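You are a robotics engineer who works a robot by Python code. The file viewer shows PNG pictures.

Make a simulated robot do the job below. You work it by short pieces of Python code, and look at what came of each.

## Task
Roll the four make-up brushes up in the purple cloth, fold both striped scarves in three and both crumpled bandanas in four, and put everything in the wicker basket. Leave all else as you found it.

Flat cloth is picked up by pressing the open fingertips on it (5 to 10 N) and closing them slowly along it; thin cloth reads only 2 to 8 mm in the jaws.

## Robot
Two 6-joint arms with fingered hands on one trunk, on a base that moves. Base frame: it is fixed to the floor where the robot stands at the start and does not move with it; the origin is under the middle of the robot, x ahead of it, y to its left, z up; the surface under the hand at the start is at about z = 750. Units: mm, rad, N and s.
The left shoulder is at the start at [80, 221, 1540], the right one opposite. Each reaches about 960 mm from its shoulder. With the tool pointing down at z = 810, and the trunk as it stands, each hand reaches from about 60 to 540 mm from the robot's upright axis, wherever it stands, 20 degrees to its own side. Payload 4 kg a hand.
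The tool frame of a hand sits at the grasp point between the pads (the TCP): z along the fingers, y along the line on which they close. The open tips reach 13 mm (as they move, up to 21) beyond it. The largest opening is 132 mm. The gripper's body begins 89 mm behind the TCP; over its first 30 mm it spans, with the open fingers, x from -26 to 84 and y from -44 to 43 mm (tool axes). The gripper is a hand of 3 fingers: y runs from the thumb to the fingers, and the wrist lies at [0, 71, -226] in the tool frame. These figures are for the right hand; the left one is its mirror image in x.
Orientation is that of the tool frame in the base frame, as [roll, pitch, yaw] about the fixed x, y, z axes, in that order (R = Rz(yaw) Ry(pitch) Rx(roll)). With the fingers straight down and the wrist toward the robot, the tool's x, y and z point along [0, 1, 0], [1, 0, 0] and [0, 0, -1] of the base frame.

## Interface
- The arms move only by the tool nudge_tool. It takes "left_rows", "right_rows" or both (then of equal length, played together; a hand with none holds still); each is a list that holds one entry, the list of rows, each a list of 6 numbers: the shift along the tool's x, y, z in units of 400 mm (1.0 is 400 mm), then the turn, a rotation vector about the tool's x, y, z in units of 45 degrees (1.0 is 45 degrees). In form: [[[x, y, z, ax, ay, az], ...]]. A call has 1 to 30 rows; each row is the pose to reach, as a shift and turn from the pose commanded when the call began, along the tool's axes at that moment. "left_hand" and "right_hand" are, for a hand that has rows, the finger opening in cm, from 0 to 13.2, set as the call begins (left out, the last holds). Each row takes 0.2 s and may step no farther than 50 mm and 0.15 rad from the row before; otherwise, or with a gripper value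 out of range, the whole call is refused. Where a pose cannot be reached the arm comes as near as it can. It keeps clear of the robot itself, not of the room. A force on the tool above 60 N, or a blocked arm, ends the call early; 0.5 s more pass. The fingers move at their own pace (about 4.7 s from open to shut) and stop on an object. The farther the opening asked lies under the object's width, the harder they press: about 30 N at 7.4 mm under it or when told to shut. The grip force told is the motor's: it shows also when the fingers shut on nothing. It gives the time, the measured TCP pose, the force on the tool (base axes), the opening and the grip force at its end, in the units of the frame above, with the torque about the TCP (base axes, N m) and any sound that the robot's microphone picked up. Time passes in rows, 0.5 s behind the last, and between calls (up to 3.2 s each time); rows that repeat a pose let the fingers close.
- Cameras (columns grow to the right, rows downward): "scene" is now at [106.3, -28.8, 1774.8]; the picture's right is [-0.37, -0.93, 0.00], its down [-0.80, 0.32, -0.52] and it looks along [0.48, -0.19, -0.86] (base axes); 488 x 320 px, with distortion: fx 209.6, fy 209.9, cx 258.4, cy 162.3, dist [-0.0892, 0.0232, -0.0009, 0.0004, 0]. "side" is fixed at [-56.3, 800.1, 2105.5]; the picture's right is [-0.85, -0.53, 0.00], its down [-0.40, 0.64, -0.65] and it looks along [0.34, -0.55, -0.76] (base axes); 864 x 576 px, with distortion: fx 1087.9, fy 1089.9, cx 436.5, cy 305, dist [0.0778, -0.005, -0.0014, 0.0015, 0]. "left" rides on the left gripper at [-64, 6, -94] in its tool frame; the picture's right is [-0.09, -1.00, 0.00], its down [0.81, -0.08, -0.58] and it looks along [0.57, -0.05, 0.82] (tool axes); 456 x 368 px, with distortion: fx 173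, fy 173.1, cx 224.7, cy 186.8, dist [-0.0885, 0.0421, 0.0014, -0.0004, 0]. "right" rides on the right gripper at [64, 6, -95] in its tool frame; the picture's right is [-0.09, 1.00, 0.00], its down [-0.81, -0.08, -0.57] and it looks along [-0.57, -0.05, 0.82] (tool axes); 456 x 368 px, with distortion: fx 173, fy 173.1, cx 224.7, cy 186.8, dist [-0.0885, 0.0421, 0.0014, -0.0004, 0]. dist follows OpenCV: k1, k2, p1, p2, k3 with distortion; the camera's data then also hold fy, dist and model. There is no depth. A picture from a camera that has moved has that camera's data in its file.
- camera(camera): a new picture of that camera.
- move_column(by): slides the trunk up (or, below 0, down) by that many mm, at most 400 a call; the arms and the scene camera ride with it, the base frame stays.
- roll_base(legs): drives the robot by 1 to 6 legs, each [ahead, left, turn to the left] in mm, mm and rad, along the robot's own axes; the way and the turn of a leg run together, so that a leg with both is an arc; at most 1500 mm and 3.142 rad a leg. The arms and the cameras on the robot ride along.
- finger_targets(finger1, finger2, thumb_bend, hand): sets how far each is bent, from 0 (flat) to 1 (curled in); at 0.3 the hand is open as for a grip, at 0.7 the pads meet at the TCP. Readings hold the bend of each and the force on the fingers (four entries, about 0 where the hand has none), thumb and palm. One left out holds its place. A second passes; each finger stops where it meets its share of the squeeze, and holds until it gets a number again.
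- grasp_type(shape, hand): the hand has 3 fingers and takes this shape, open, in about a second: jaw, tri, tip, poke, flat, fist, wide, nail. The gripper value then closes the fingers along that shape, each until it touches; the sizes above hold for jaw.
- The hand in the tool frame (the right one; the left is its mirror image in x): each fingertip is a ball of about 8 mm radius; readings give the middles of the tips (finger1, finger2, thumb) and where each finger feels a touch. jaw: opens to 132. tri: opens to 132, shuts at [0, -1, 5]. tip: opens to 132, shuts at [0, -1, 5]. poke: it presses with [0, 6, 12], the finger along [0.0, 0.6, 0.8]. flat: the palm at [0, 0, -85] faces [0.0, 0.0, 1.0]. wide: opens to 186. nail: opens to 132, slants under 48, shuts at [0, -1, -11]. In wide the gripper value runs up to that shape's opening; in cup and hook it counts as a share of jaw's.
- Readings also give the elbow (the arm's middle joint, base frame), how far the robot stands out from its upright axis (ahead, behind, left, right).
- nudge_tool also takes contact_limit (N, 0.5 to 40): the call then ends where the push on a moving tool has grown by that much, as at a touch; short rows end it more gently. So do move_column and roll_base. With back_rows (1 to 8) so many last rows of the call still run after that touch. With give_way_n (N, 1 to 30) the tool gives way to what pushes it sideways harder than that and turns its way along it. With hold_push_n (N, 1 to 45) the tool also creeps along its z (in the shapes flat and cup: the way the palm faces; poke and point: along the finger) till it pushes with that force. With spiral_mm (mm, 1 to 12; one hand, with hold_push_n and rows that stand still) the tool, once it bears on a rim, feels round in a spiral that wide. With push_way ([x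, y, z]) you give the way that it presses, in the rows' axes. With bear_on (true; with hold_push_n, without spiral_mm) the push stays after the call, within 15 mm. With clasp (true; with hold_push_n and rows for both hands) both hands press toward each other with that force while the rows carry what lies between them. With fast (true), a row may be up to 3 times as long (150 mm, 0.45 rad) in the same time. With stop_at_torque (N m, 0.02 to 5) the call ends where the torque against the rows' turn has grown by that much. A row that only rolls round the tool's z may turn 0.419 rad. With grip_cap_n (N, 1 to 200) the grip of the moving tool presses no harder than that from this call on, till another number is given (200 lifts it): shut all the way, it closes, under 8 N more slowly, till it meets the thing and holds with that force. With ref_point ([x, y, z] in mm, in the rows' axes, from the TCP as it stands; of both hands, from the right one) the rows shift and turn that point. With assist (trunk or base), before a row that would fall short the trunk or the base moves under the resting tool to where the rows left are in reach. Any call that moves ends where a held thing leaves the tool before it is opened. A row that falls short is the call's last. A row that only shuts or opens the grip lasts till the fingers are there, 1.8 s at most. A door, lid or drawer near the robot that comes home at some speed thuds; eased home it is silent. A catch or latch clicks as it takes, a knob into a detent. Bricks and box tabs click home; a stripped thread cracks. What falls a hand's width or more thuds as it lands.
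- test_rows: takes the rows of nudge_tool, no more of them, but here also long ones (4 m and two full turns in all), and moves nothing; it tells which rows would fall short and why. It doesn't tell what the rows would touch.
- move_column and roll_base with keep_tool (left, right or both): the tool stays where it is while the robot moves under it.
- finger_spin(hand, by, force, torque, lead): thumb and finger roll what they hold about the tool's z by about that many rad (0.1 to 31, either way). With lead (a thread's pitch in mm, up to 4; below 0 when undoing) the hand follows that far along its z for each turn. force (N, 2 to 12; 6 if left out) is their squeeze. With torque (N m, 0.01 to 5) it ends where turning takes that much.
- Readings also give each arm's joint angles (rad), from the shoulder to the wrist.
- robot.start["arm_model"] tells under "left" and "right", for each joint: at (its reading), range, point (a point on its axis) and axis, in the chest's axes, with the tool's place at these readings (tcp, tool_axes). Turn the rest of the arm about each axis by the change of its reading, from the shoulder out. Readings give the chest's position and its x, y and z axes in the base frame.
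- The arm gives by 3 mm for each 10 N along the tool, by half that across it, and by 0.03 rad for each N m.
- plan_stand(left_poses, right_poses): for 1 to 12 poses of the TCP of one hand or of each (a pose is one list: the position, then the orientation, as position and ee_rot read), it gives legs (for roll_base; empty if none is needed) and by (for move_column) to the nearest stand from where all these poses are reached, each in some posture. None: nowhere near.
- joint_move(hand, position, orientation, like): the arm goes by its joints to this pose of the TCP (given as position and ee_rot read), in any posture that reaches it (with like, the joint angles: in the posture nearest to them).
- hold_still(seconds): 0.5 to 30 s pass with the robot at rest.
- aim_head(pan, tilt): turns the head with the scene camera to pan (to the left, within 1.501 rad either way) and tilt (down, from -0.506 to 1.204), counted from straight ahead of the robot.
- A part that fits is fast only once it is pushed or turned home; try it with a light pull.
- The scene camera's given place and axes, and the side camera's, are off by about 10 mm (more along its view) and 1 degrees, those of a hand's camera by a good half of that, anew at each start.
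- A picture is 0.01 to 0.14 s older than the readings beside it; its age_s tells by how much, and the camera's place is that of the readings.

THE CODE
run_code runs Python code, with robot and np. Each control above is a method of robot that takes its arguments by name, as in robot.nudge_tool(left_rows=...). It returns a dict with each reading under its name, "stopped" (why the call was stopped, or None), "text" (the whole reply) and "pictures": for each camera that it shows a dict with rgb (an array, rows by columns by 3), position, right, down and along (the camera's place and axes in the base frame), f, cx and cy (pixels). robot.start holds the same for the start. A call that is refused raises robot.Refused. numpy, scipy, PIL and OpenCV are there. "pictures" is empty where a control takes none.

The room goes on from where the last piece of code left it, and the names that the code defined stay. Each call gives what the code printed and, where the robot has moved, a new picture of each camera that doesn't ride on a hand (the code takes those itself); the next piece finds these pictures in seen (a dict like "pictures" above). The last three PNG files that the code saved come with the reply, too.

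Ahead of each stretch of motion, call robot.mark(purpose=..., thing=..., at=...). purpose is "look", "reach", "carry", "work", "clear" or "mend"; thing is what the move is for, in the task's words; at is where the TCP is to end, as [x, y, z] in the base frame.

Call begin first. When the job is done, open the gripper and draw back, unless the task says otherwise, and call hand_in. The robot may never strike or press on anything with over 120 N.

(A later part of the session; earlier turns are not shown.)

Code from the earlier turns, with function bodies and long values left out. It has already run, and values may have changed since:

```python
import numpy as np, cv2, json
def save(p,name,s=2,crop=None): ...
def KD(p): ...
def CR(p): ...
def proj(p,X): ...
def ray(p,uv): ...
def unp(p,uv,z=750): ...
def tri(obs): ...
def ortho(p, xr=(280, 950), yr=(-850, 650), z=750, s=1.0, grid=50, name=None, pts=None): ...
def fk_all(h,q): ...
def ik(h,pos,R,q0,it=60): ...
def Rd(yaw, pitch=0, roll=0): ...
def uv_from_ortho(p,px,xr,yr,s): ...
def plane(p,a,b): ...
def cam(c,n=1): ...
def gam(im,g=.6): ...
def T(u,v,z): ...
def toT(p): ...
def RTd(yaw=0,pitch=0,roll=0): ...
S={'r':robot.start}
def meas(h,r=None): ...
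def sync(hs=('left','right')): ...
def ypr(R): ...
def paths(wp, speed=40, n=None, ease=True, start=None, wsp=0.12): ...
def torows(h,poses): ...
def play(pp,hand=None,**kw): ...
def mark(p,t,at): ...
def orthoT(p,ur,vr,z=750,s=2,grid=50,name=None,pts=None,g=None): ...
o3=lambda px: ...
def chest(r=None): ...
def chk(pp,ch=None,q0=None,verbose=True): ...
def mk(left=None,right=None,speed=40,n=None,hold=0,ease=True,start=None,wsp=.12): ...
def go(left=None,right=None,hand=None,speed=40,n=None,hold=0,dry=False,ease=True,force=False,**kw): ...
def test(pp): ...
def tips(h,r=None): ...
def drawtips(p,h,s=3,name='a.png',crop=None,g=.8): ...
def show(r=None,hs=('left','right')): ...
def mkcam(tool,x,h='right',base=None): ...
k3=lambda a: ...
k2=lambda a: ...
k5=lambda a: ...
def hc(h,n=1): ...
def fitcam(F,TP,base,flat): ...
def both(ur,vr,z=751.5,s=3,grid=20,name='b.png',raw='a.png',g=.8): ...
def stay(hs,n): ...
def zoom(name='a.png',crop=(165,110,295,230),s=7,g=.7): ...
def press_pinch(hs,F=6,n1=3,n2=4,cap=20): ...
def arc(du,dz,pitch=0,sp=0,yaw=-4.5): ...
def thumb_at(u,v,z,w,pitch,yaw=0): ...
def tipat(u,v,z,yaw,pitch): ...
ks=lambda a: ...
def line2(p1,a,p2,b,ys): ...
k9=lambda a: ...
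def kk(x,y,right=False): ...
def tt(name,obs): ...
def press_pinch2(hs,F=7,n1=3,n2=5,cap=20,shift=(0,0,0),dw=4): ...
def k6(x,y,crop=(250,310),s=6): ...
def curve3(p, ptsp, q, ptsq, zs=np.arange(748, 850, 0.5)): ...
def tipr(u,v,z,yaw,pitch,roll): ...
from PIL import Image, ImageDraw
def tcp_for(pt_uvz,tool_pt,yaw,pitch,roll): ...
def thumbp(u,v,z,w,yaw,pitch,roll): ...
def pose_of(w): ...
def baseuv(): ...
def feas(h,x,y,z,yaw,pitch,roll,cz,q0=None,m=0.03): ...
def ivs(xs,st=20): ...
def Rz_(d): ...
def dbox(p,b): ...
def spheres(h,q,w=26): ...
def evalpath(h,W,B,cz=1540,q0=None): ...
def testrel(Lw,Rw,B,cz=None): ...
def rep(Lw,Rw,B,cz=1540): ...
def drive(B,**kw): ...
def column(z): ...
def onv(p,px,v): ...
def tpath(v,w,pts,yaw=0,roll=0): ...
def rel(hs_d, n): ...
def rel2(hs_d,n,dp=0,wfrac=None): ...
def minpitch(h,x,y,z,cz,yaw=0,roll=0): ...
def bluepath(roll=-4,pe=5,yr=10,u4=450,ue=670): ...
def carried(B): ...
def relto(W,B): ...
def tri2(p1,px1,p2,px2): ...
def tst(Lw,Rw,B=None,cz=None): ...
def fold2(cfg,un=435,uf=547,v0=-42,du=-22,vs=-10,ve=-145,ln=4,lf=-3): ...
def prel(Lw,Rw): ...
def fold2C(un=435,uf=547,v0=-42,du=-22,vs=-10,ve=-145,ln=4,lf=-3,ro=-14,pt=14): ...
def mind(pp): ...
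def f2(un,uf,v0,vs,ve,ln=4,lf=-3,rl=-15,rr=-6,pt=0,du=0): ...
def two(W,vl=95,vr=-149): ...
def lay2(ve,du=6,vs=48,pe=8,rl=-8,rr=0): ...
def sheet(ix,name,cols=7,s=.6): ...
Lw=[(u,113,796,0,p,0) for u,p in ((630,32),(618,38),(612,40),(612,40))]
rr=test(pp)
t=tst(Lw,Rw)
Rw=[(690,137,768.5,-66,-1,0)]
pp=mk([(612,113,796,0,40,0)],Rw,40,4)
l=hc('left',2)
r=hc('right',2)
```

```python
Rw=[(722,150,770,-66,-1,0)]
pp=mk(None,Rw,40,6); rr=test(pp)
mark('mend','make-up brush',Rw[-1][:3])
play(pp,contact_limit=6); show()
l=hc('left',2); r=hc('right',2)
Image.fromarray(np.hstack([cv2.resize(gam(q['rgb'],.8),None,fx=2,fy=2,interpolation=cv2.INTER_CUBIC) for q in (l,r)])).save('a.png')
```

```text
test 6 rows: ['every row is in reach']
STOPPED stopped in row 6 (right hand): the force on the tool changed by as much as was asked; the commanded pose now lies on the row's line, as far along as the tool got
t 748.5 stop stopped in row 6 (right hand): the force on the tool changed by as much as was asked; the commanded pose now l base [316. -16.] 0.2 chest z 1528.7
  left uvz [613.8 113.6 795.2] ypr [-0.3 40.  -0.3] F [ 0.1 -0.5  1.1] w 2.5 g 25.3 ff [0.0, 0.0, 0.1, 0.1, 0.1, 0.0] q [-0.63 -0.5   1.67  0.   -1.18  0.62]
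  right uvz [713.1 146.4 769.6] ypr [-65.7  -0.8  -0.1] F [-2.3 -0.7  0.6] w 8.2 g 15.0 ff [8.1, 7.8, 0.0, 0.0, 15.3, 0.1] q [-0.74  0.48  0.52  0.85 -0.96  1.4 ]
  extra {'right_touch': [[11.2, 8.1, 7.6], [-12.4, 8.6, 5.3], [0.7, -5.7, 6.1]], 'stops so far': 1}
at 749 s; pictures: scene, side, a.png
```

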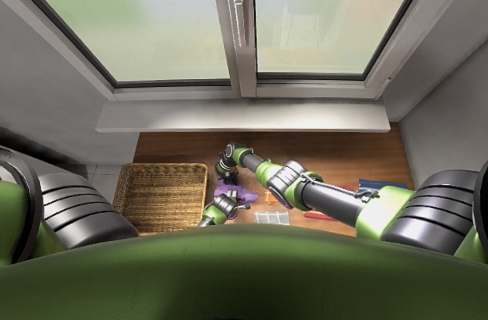

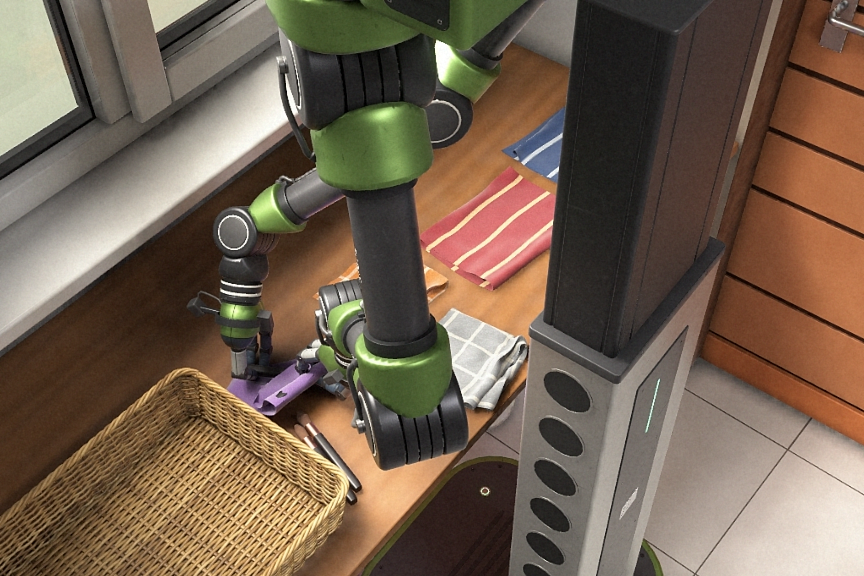

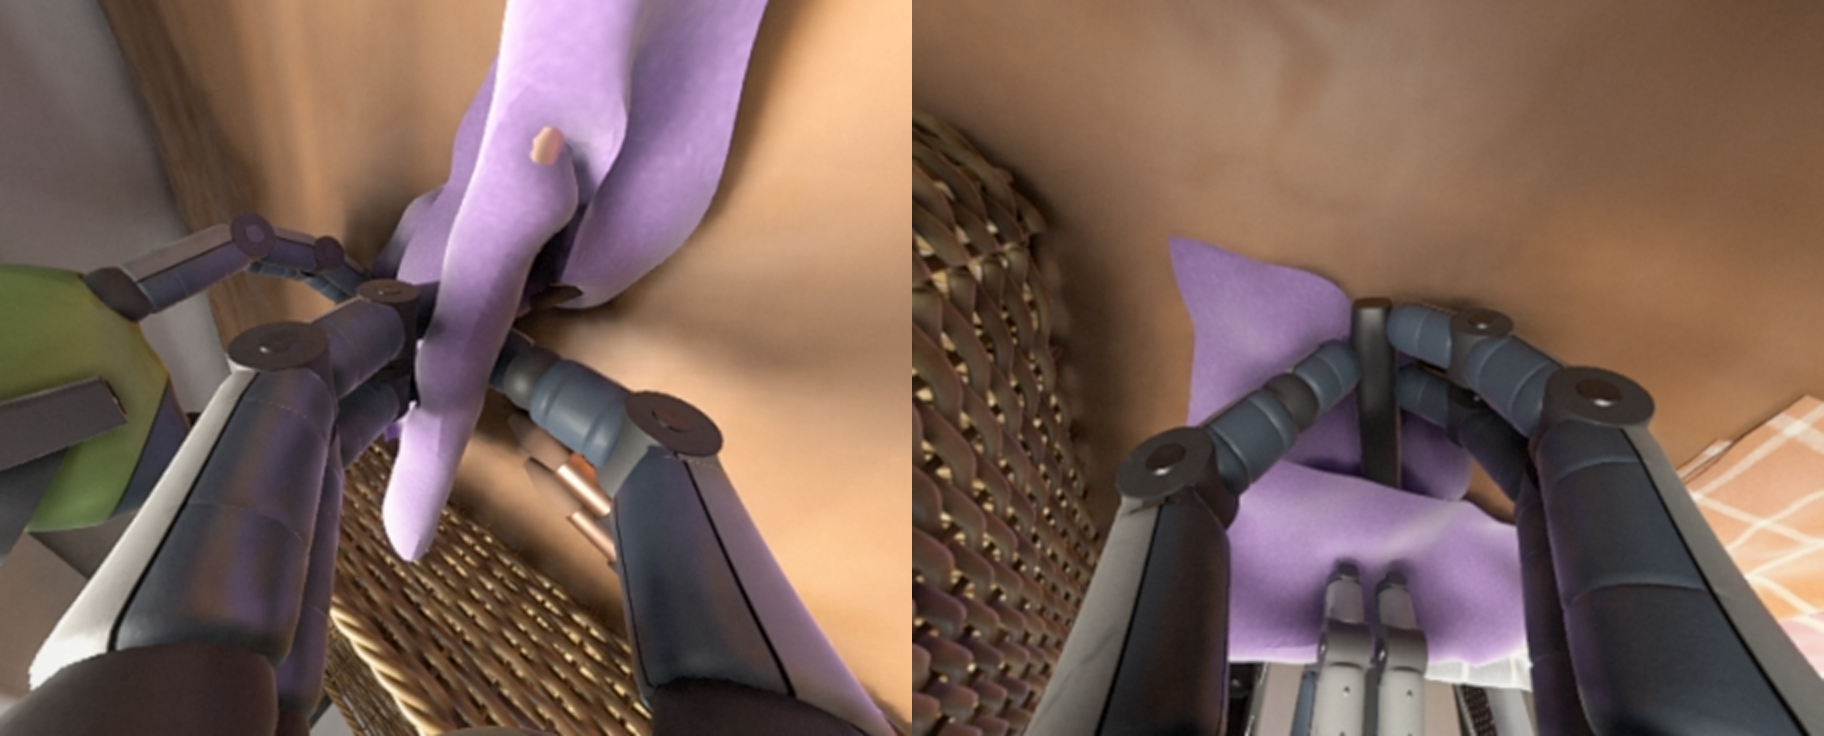

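```python
l=hc('left',8); r=hc('right',8); sd=cam('side',8)
save(gam(l['rgb'],.6),'a.png',7,(180,40,340,200))
save(gam(r['rgb'],.6),'b.png',7,(130,110,300,270))
save(gam(sd['rgb'],.6),'c.png',8,(215,330,355,430))
```

```text
at 753 s; pictures: a.png, b.png, c.png
```

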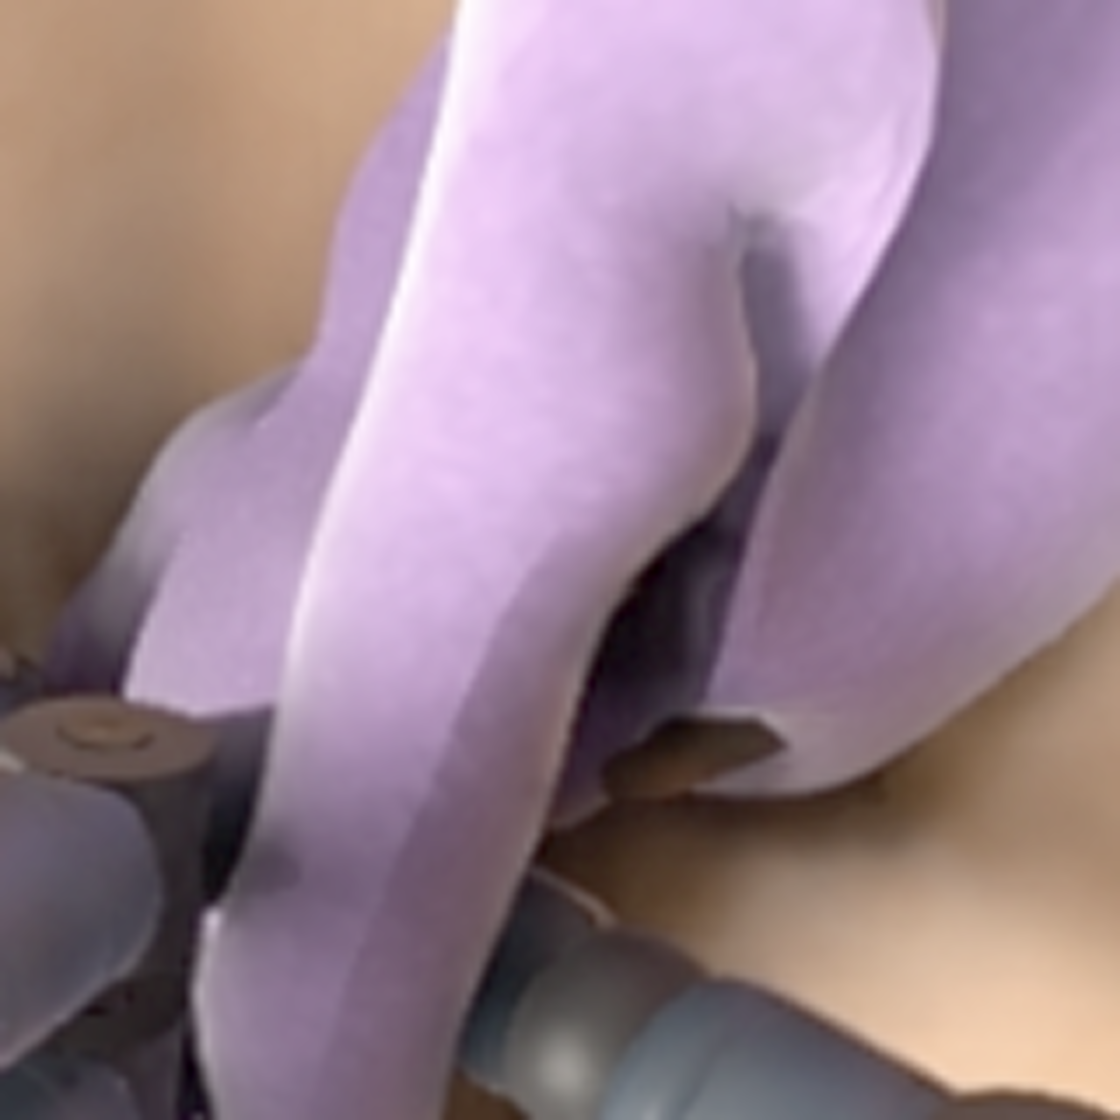

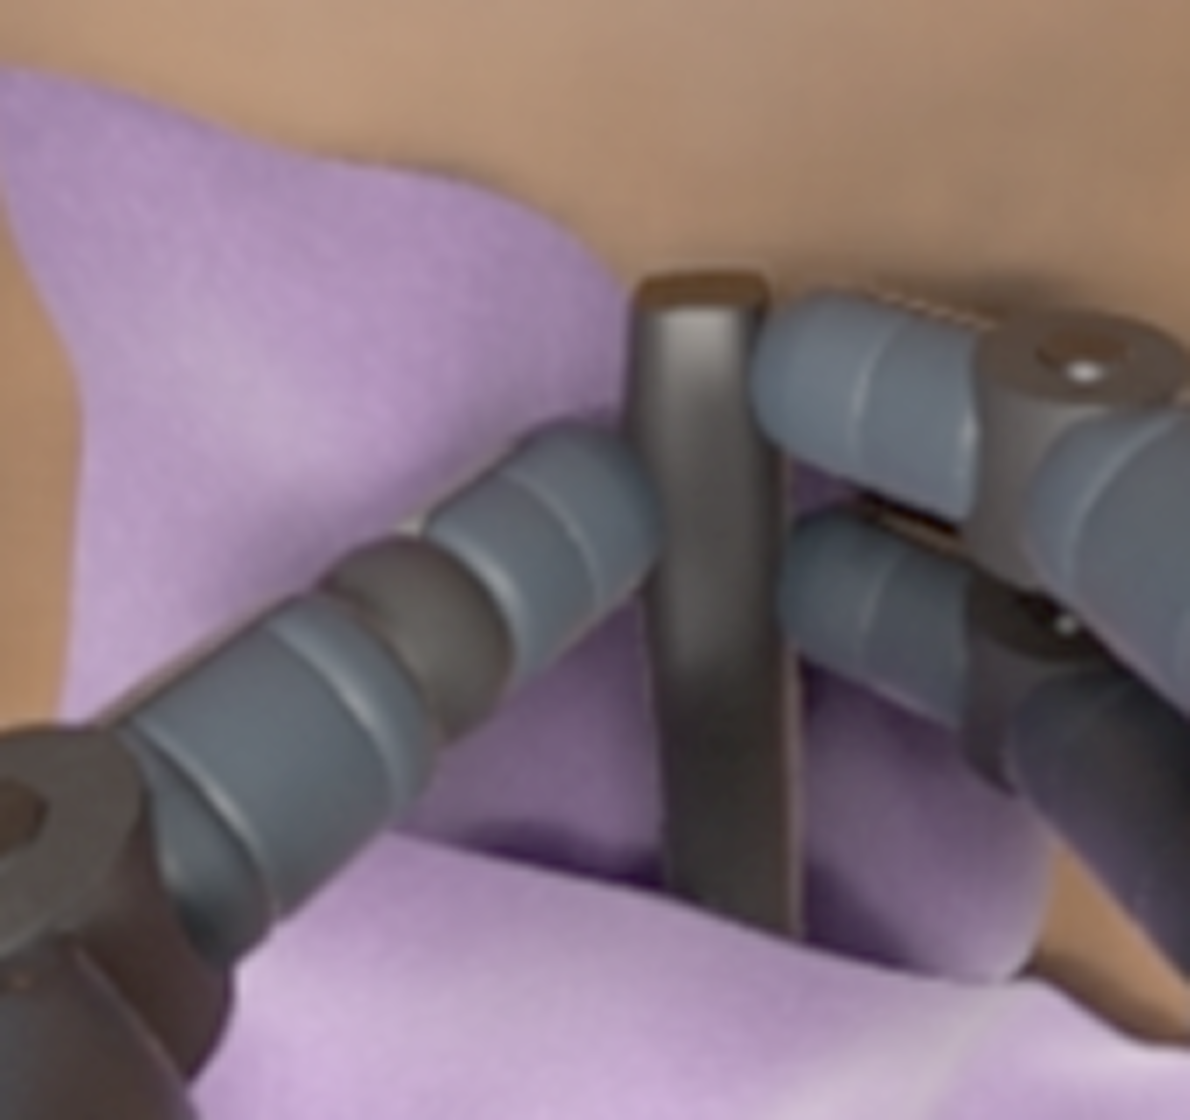

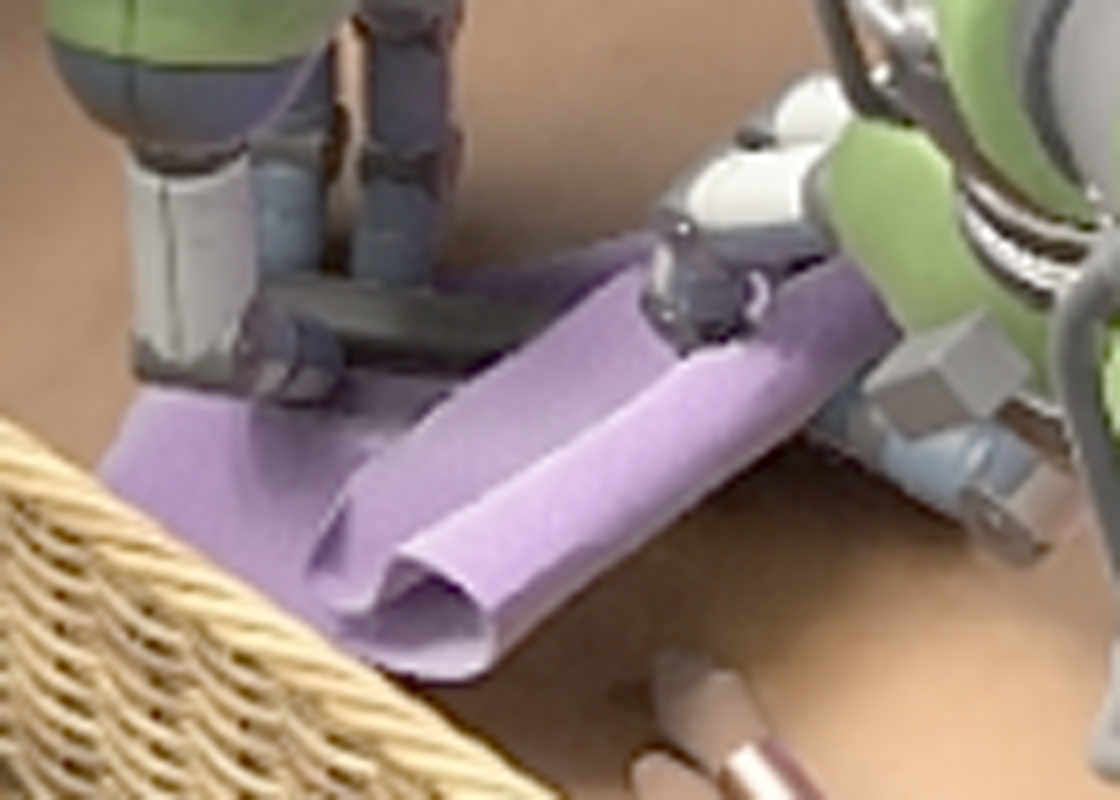

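```python
pp=mk([(596,106,796,0,40,0)],[(724,151,771,-66,-1,0)],40,6); rr=test(pp)
play(pp,contact_limit=5); show()
l=hc('left',2); r=hc('right',2)
Image.fromarray(np.hstack([cv2.resize(gam(q['rgb'],.8),None,fx=2,fy=2,interpolation=cv2.INTER_CUBIC) for q in (l,r)])).save('a.png')
sd=cam('side',3); save(gam(sd['rgb'],.6),'c.png',7,(205,320,365,440))
```

```text
test 6 rows: ['every row is in reach']
STOPPED stopped in row 4 (left hand): the force on the tool changed by as much as was asked; the commanded pose now lies on the row's line, as far along as the tool got
t 754.2 stop stopped in row 4 (left hand): the force on the tool changed by as much as was asked; the commanded pose now li base [316. -16.] 0.2 chest z 1528.7
  left uvz [611.8 112.7 794.8] ypr [-0.2 40.  -0.2] F [ 0.8 -0.5  1.5] w 1.7 g 24.8 ff [0.0, 0.2, 0.1, 0.1, 0.0, 0.0] q [-0.64 -0.5   1.67  0.   -1.17  0.64]
  right uvz [713.4 145.8 769. ] ypr [-65.8  -1.5  -0. ] F [-3.3 -0.1  0. ] w 8.2 g 15.6 ff [8.2, 7.6, 0.0, 0.2, 15.5, 0.1] q [-0.73  0.49  0.5   0.87 -0.96  1.38]
  extra {'right_touch': [[11.2, 8.0, 7.0], [-11.7, 9.2, 5.5], [-0.1, -5.5, 6.3]], 'stops so far': 1}
at 755 s; pictures: scene, side, a.png, c.png
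```

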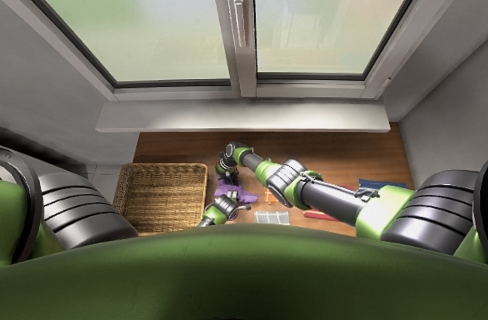

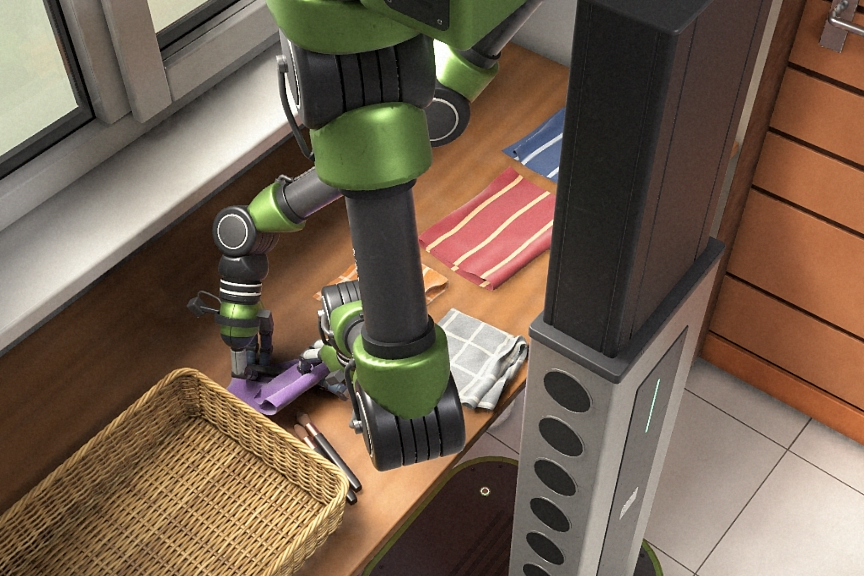

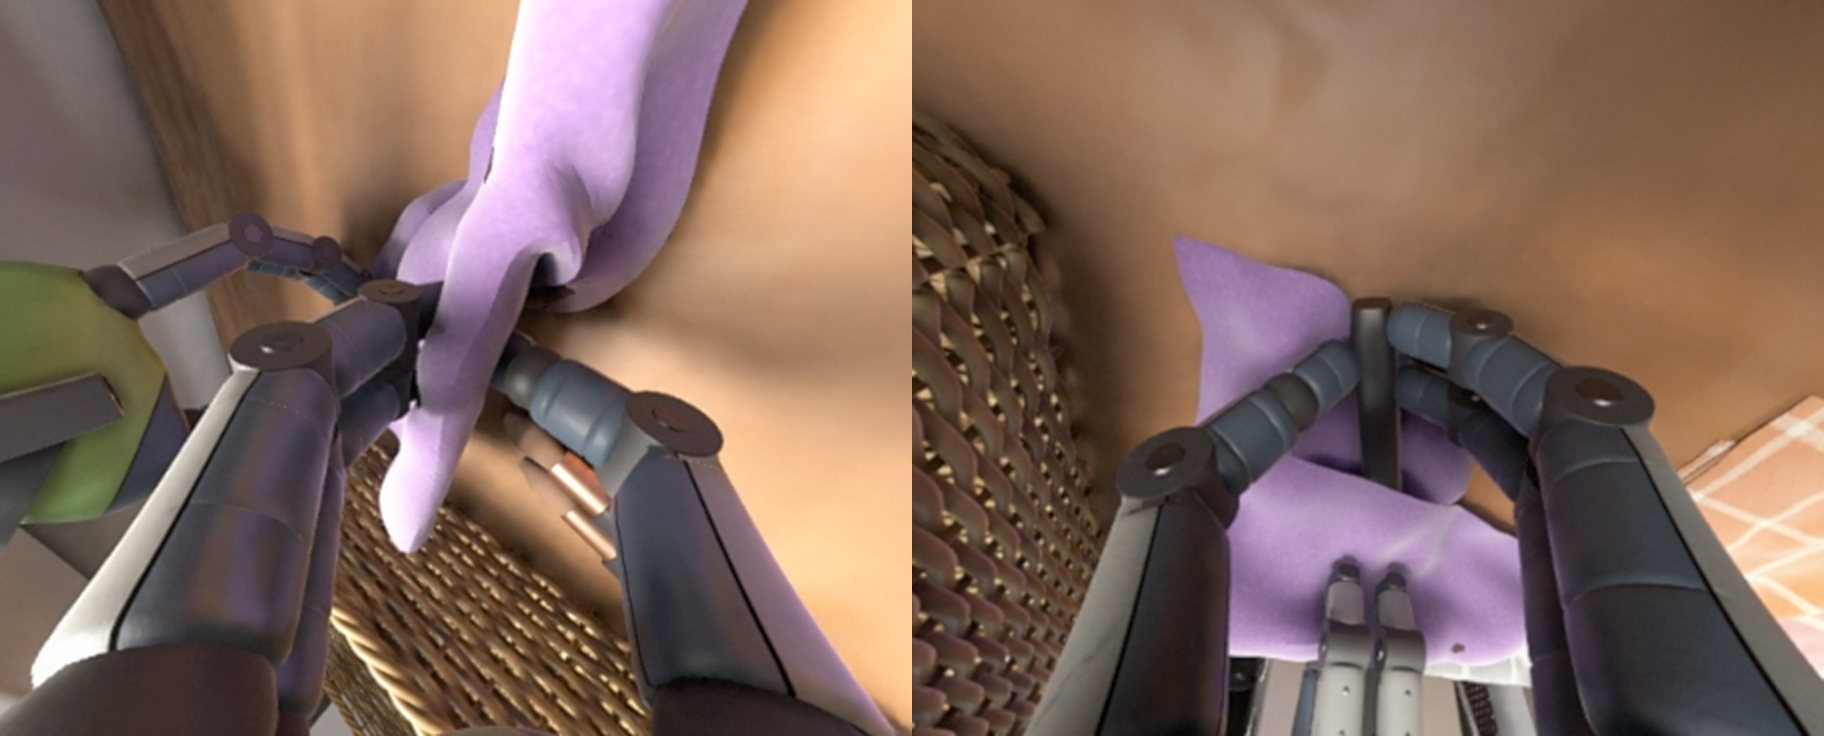

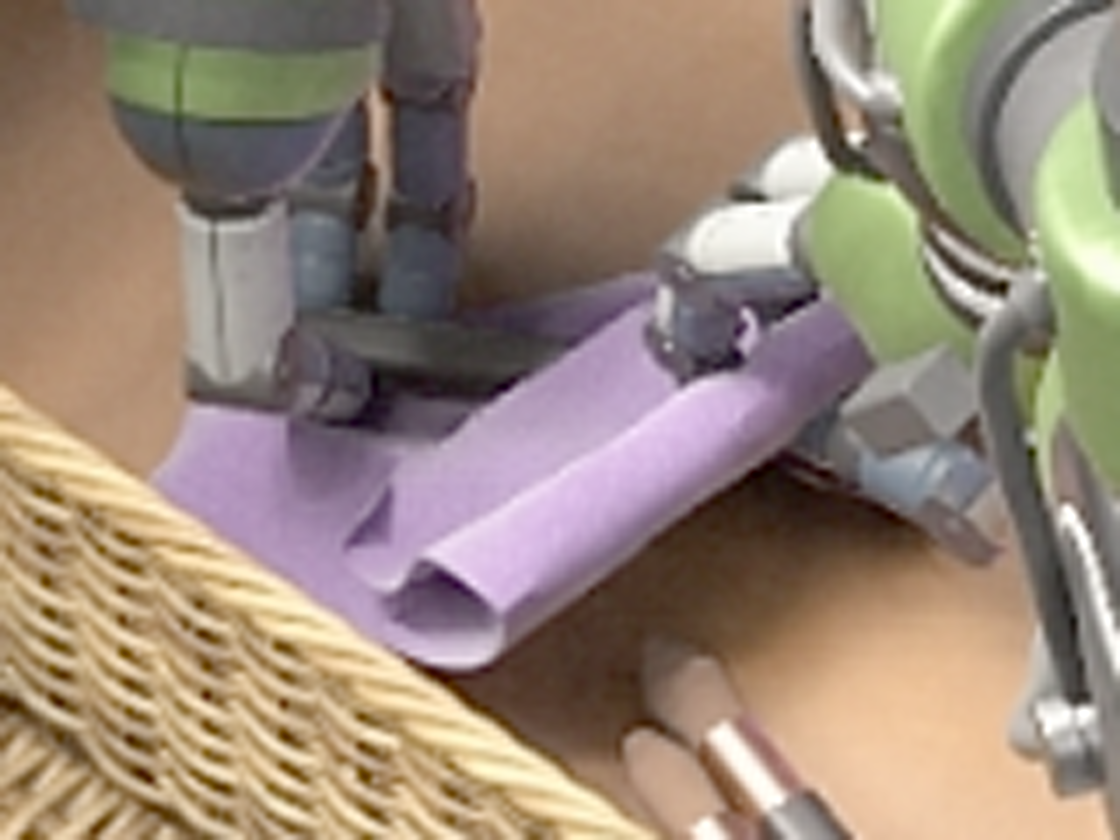

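```python
pp=mk(None,[(710,144,788,-66,-1,0)],40,4)
play(pp,contact_limit=6); show()
l=hc('left',4); r=hc('right',4); sd=cam('side',6)
save(gam(l['rgb'],.6),'a.png',5,(160,20,380,220))
save(gam(r['rgb'],.6),'b.png',5,(100,100,320,300))
save(gam(sd['rgb'],.6),'c.png',8,(215,320,355,430))
```

```text
t 760.1 stop  base [316. -16.] 0.2 chest z 1528.7
  left uvz [610.6 112.5 795.2] ypr [-0.  39.9 -0.1] F [-1.7 -0.6  2.3] w 1.9 g 24.8 ff [0.1, 0.1, 0.1, 0.0, 0.1, 0.0] q [-0.65 -0.5   1.67  0.   -1.17  0.64]
  right uvz [711.  144.4 788.5] ypr [-66.4  -0.4   0. ] F [-0.9 -0.1 -1.2] w 8.2 g 15.3 ff [8.5, 6.5, 0.1, 0.1, 14.0, 0.0] q [-0.74  0.38  0.76  0.79 -1.04  1.52]
  extra {'right_touch': [[10.6, 7.7, 5.9], [-11.9, 8.0, 7.1], [-0.5, -5.7, 6.0]], 'stops so far': 1}
at 761 s; pictures: scene, side, a.png, b.png, c.png
```

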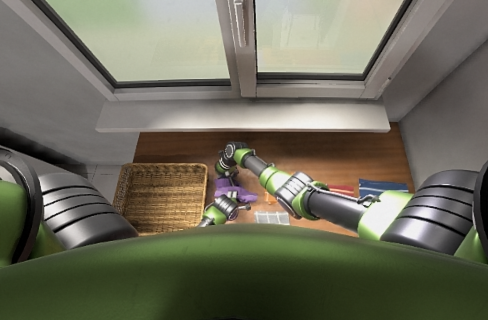

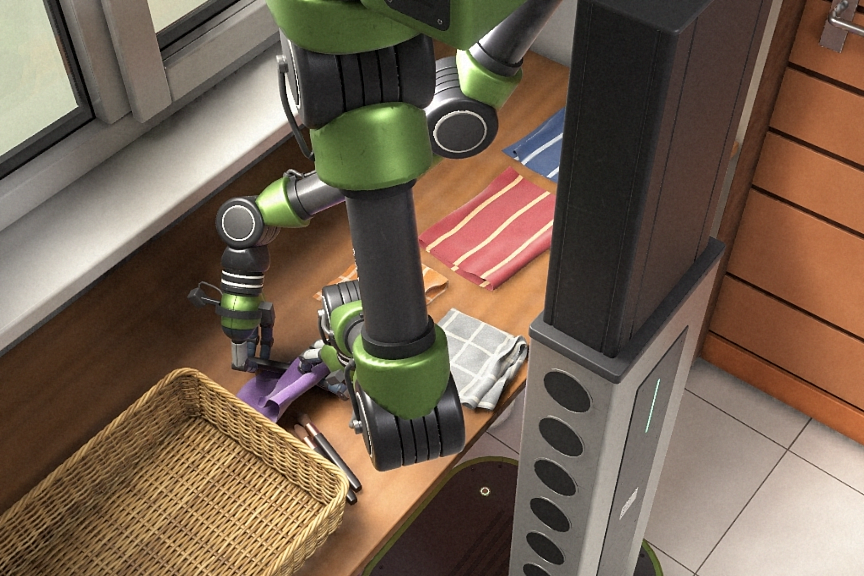

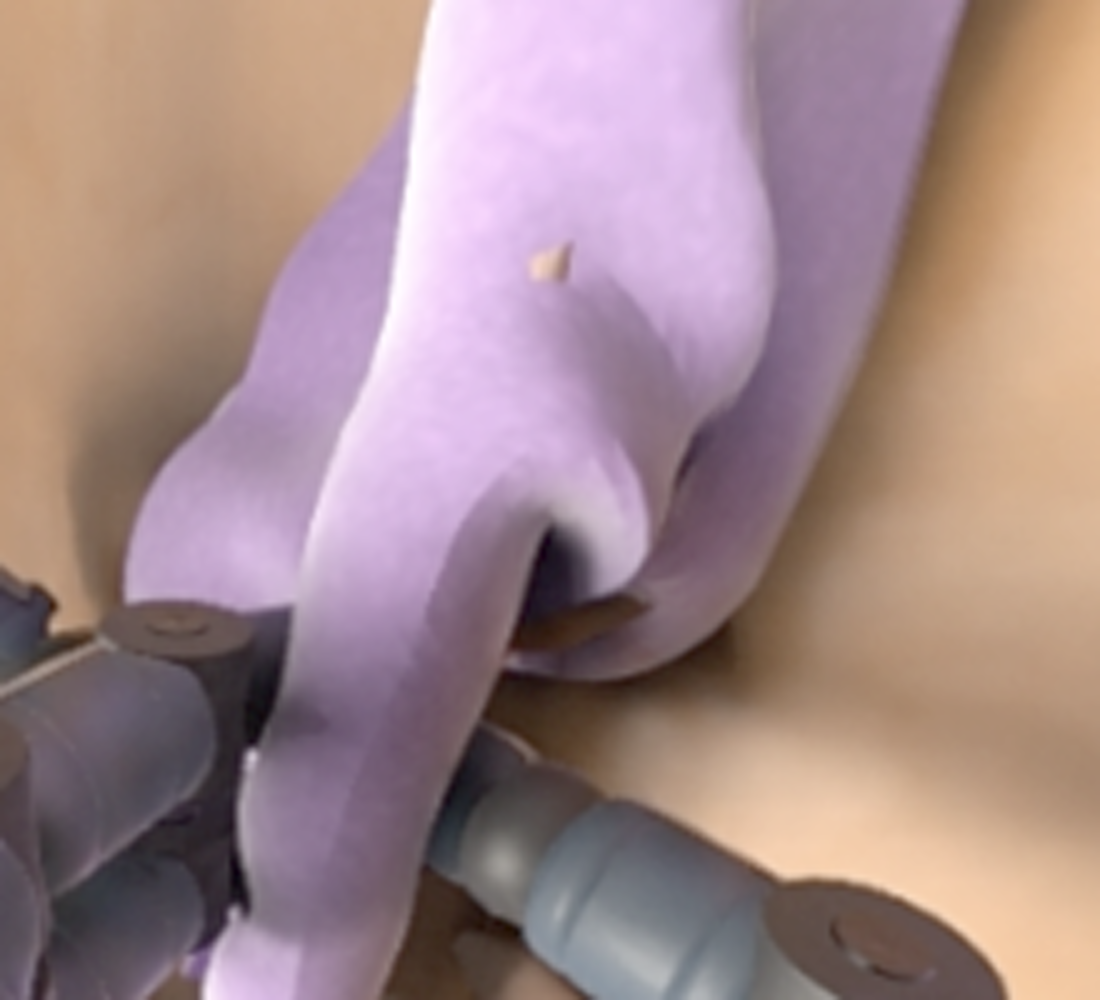

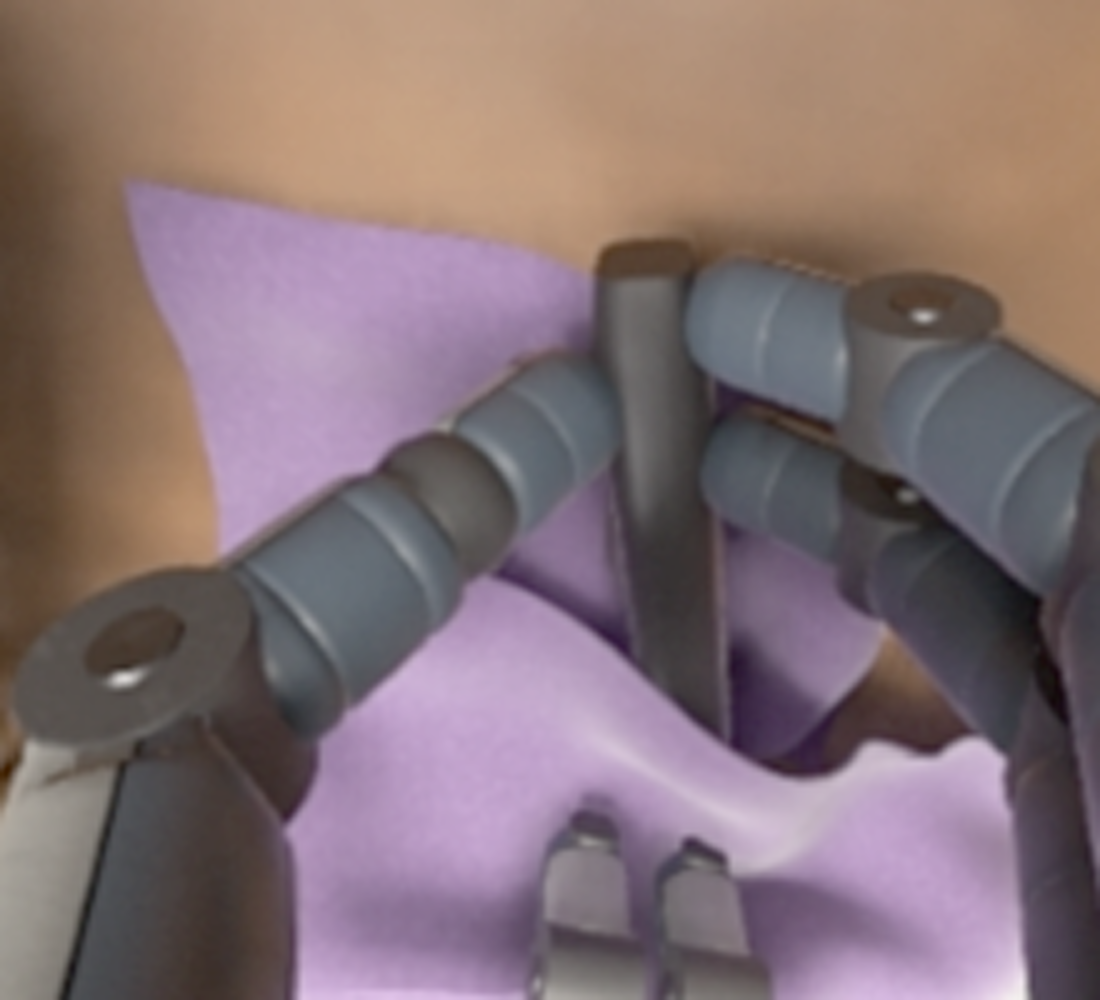

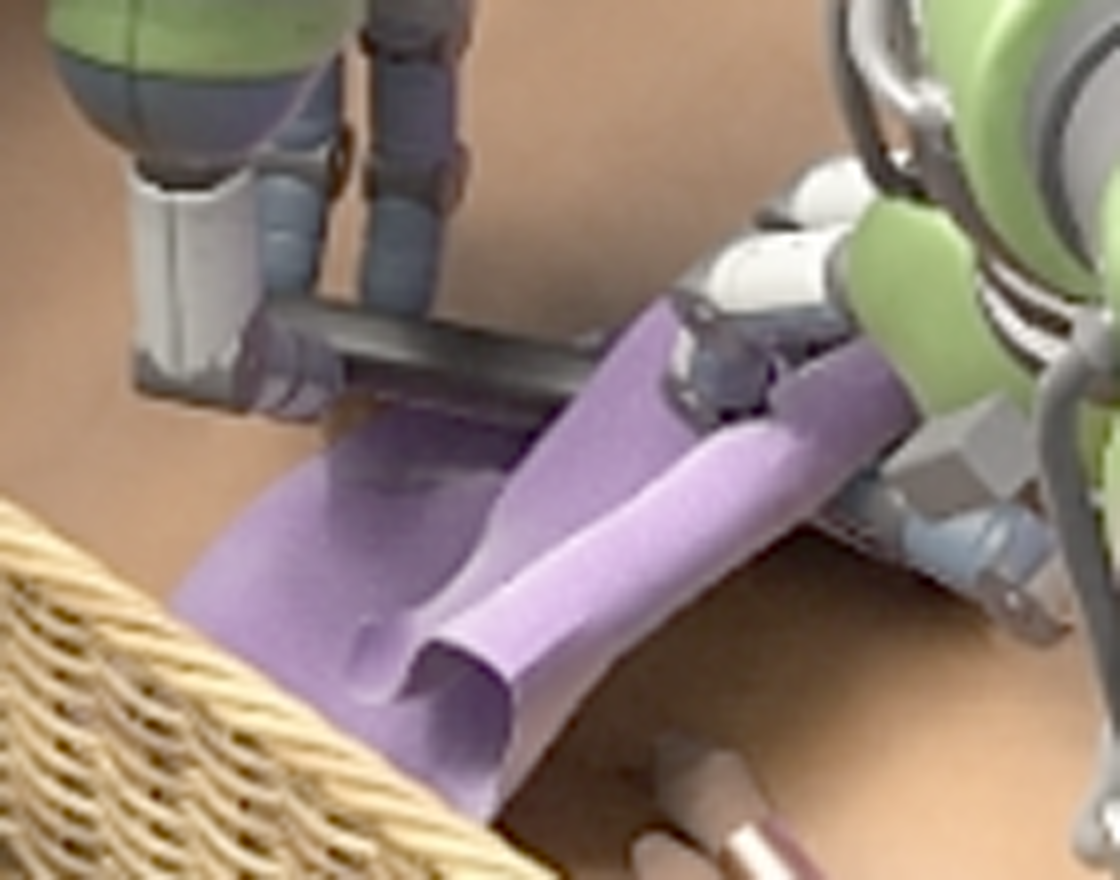

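```python
pp=mk([(597,107,795,0,40,0)],[(724,150,789,-66,-1,0)],40,8); rr=test(pp)
r=play(pp,contact_limit=12); show(); print(r['text'][-300:])
l=hc('left',2); r=hc('right',2); sd=cam('side',3)
Image.fromarray(np.hstack([cv2.resize(gam(q['rgb'],.7),None,fx=2,fy=2,interpolation=cv2.INTER_CUBIC) for q in (l,r)])).save('a.png')
save(gam(sd['rgb'],.6),'c.png',7,(205,320,365,440))
```

```text
test 8 rows: ['every row is in reach']
t 766.6 stop  base [316. -16.] 0.2 chest z 1528.7
  left uvz [598.  107.4 795.5] ypr [ 0.2 40.2  0.1] F [5.  2.5 1. ] w 1.9 g 24.9 ff [1.6, 0.0, 0.1, 0.1, 1.3, 0.1] q [-0.73 -0.52  1.68 -0.   -1.16  0.74]
  right uvz [722.2 149.2 788.3] ypr [-66.4  -0.9  -0.2] F [-7.3 -2.7 -0.1] w 8.2 g 15.3 ff [7.3, 7.3, 0.0, 0.1, 14.3, 0.0] q [-0.73  0.44  0.66  0.81 -1.02  1.48]
  extra {'left_touch': [[-10.1, 2.1, 9.6], None, [-1.2, -2.7, -3.5]], 'right_touch': [[11.3, 8.3, 5.8], [-12.5, 8.8, 8.0], [-0.1, -6.3, 6.0]], 'stops so far': 1}
nk travel left (down, up): [-781.0, 59.0]
robot x, y, heading: [313.4, -46.6, -0.094]
stands out: [500.0, 290.0, 400.0, 320.0]
chest position: [314.8, -45.3, 1528.7]
chest axes: [[0.9955, -0.0943, -0.0012], [0.0943, 0.9955, -0.001], [0.0013, 0.0008, 1.0]]
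head pan, tilt: [0.0, 1.199]
stops so far: 1
at 767 s; pictures: scene, side, a.png, c.png
```

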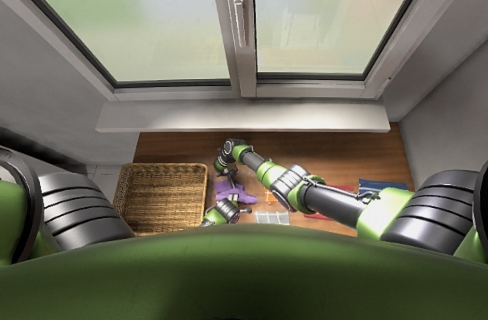

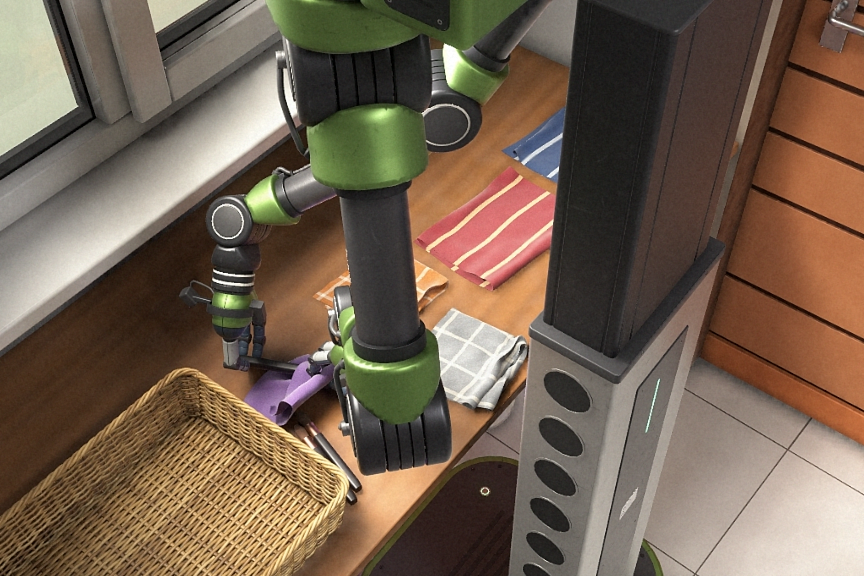

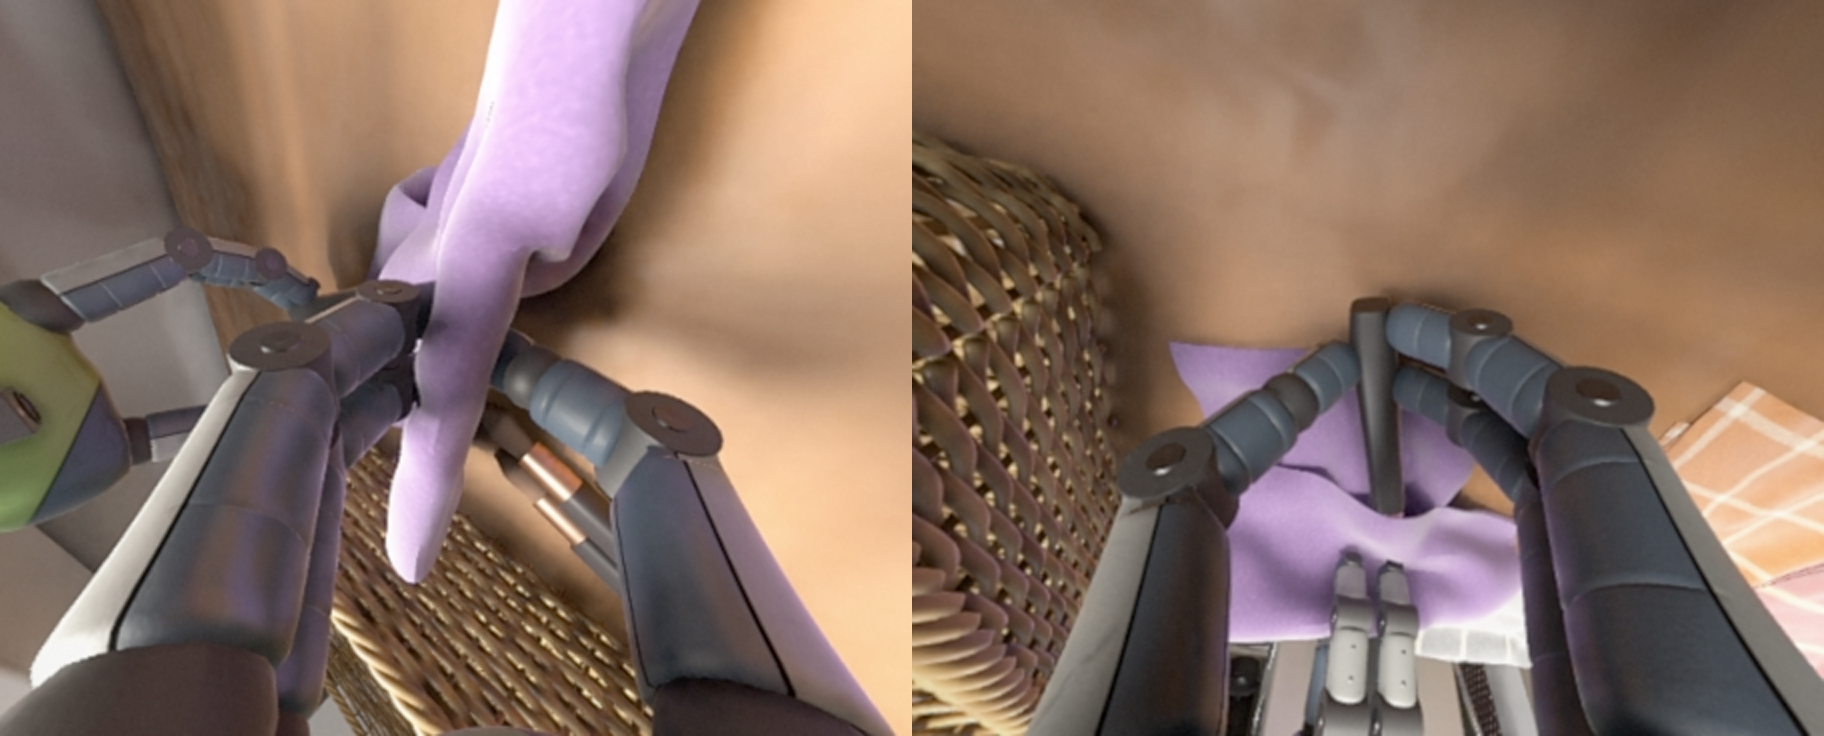

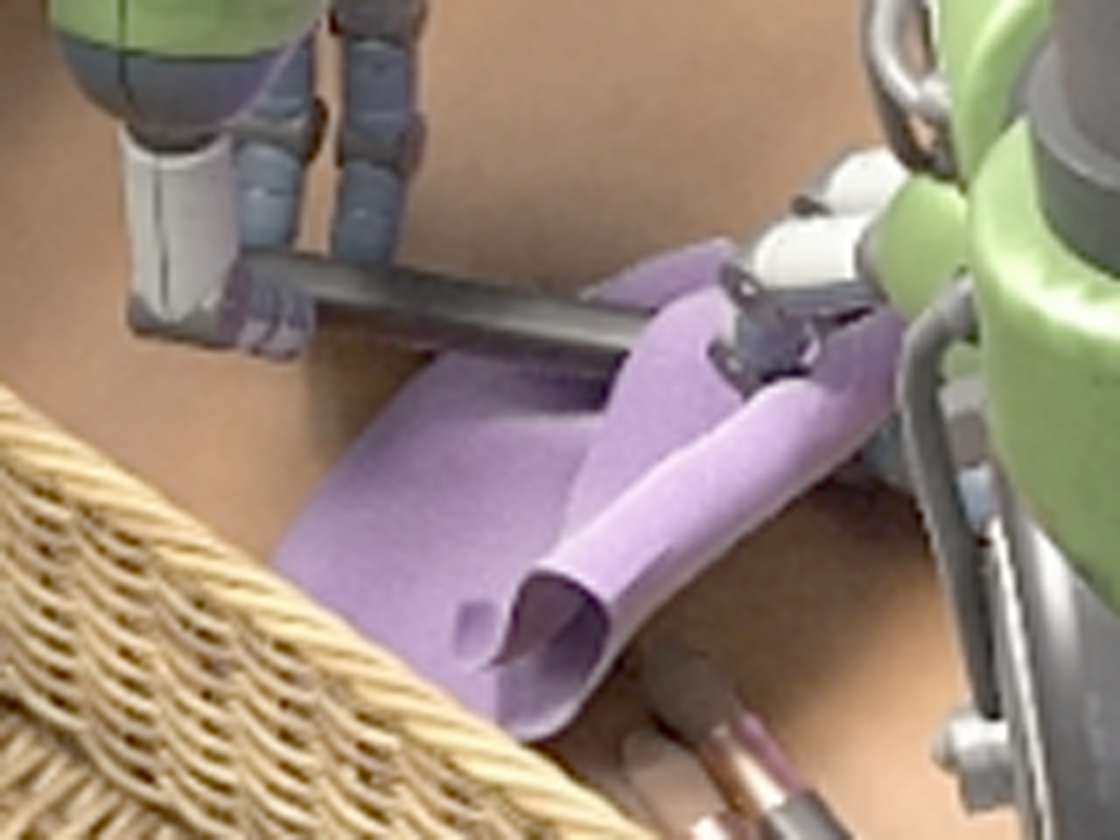

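```python
pp=mk([(586,102,795,0,40,0)],[(727,151,789,-66,-1,0)],40,6); rr=test(pp)
r=play(pp,contact_limit=8); show()
l=hc('left',2); r=hc('right',2); sd=cam('side',3)
Image.fromarray(np.hstack([cv2.resize(gam(q['rgb'],.7),None,fx=2,fy=2,interpolation=cv2.INTER_CUBIC) for q in (l,r)])).save('a.png')
save(gam(sd['rgb'],.6),'c.png',7,(205,320,365,440))
save(gam(r['rgb'],.6),'b.png',8,(170,200,310,320))
```

```text
test 6 rows: ['every row is in reach']
t 772.0 stop  base [316. -16.] 0.2 chest z 1528.7
  left uvz [585.4 102.2 795.2] ypr [-0.  40.  -0.1] F [-1.  -0.4  1.5] w 0.6 g 17.0 ff [0.1, 0.1, 0.1, 0.0, 0.0, 0.0] q [-0.82 -0.53  1.69  0.   -1.16  0.81]
  right uvz [727.1 150.9 789.7] ypr [-66.4  -0.6  -0. ] F [-1.   0.2 -0.1] w 8.2 g 15.2 ff [8.0, 7.1, 0.1, 0.1, 14.7, 0.0] q [-0.73  0.45  0.64  0.81 -1.02  1.47]
  extra {'right_touch': [[10.8, 7.8, 5.8], [-11.6, 8.1, 7.2], [0.0, -5.8, 6.0]], 'stops so far': 1}
at 772 s; pictures: scene, side, a.png, c.png, b.png
```

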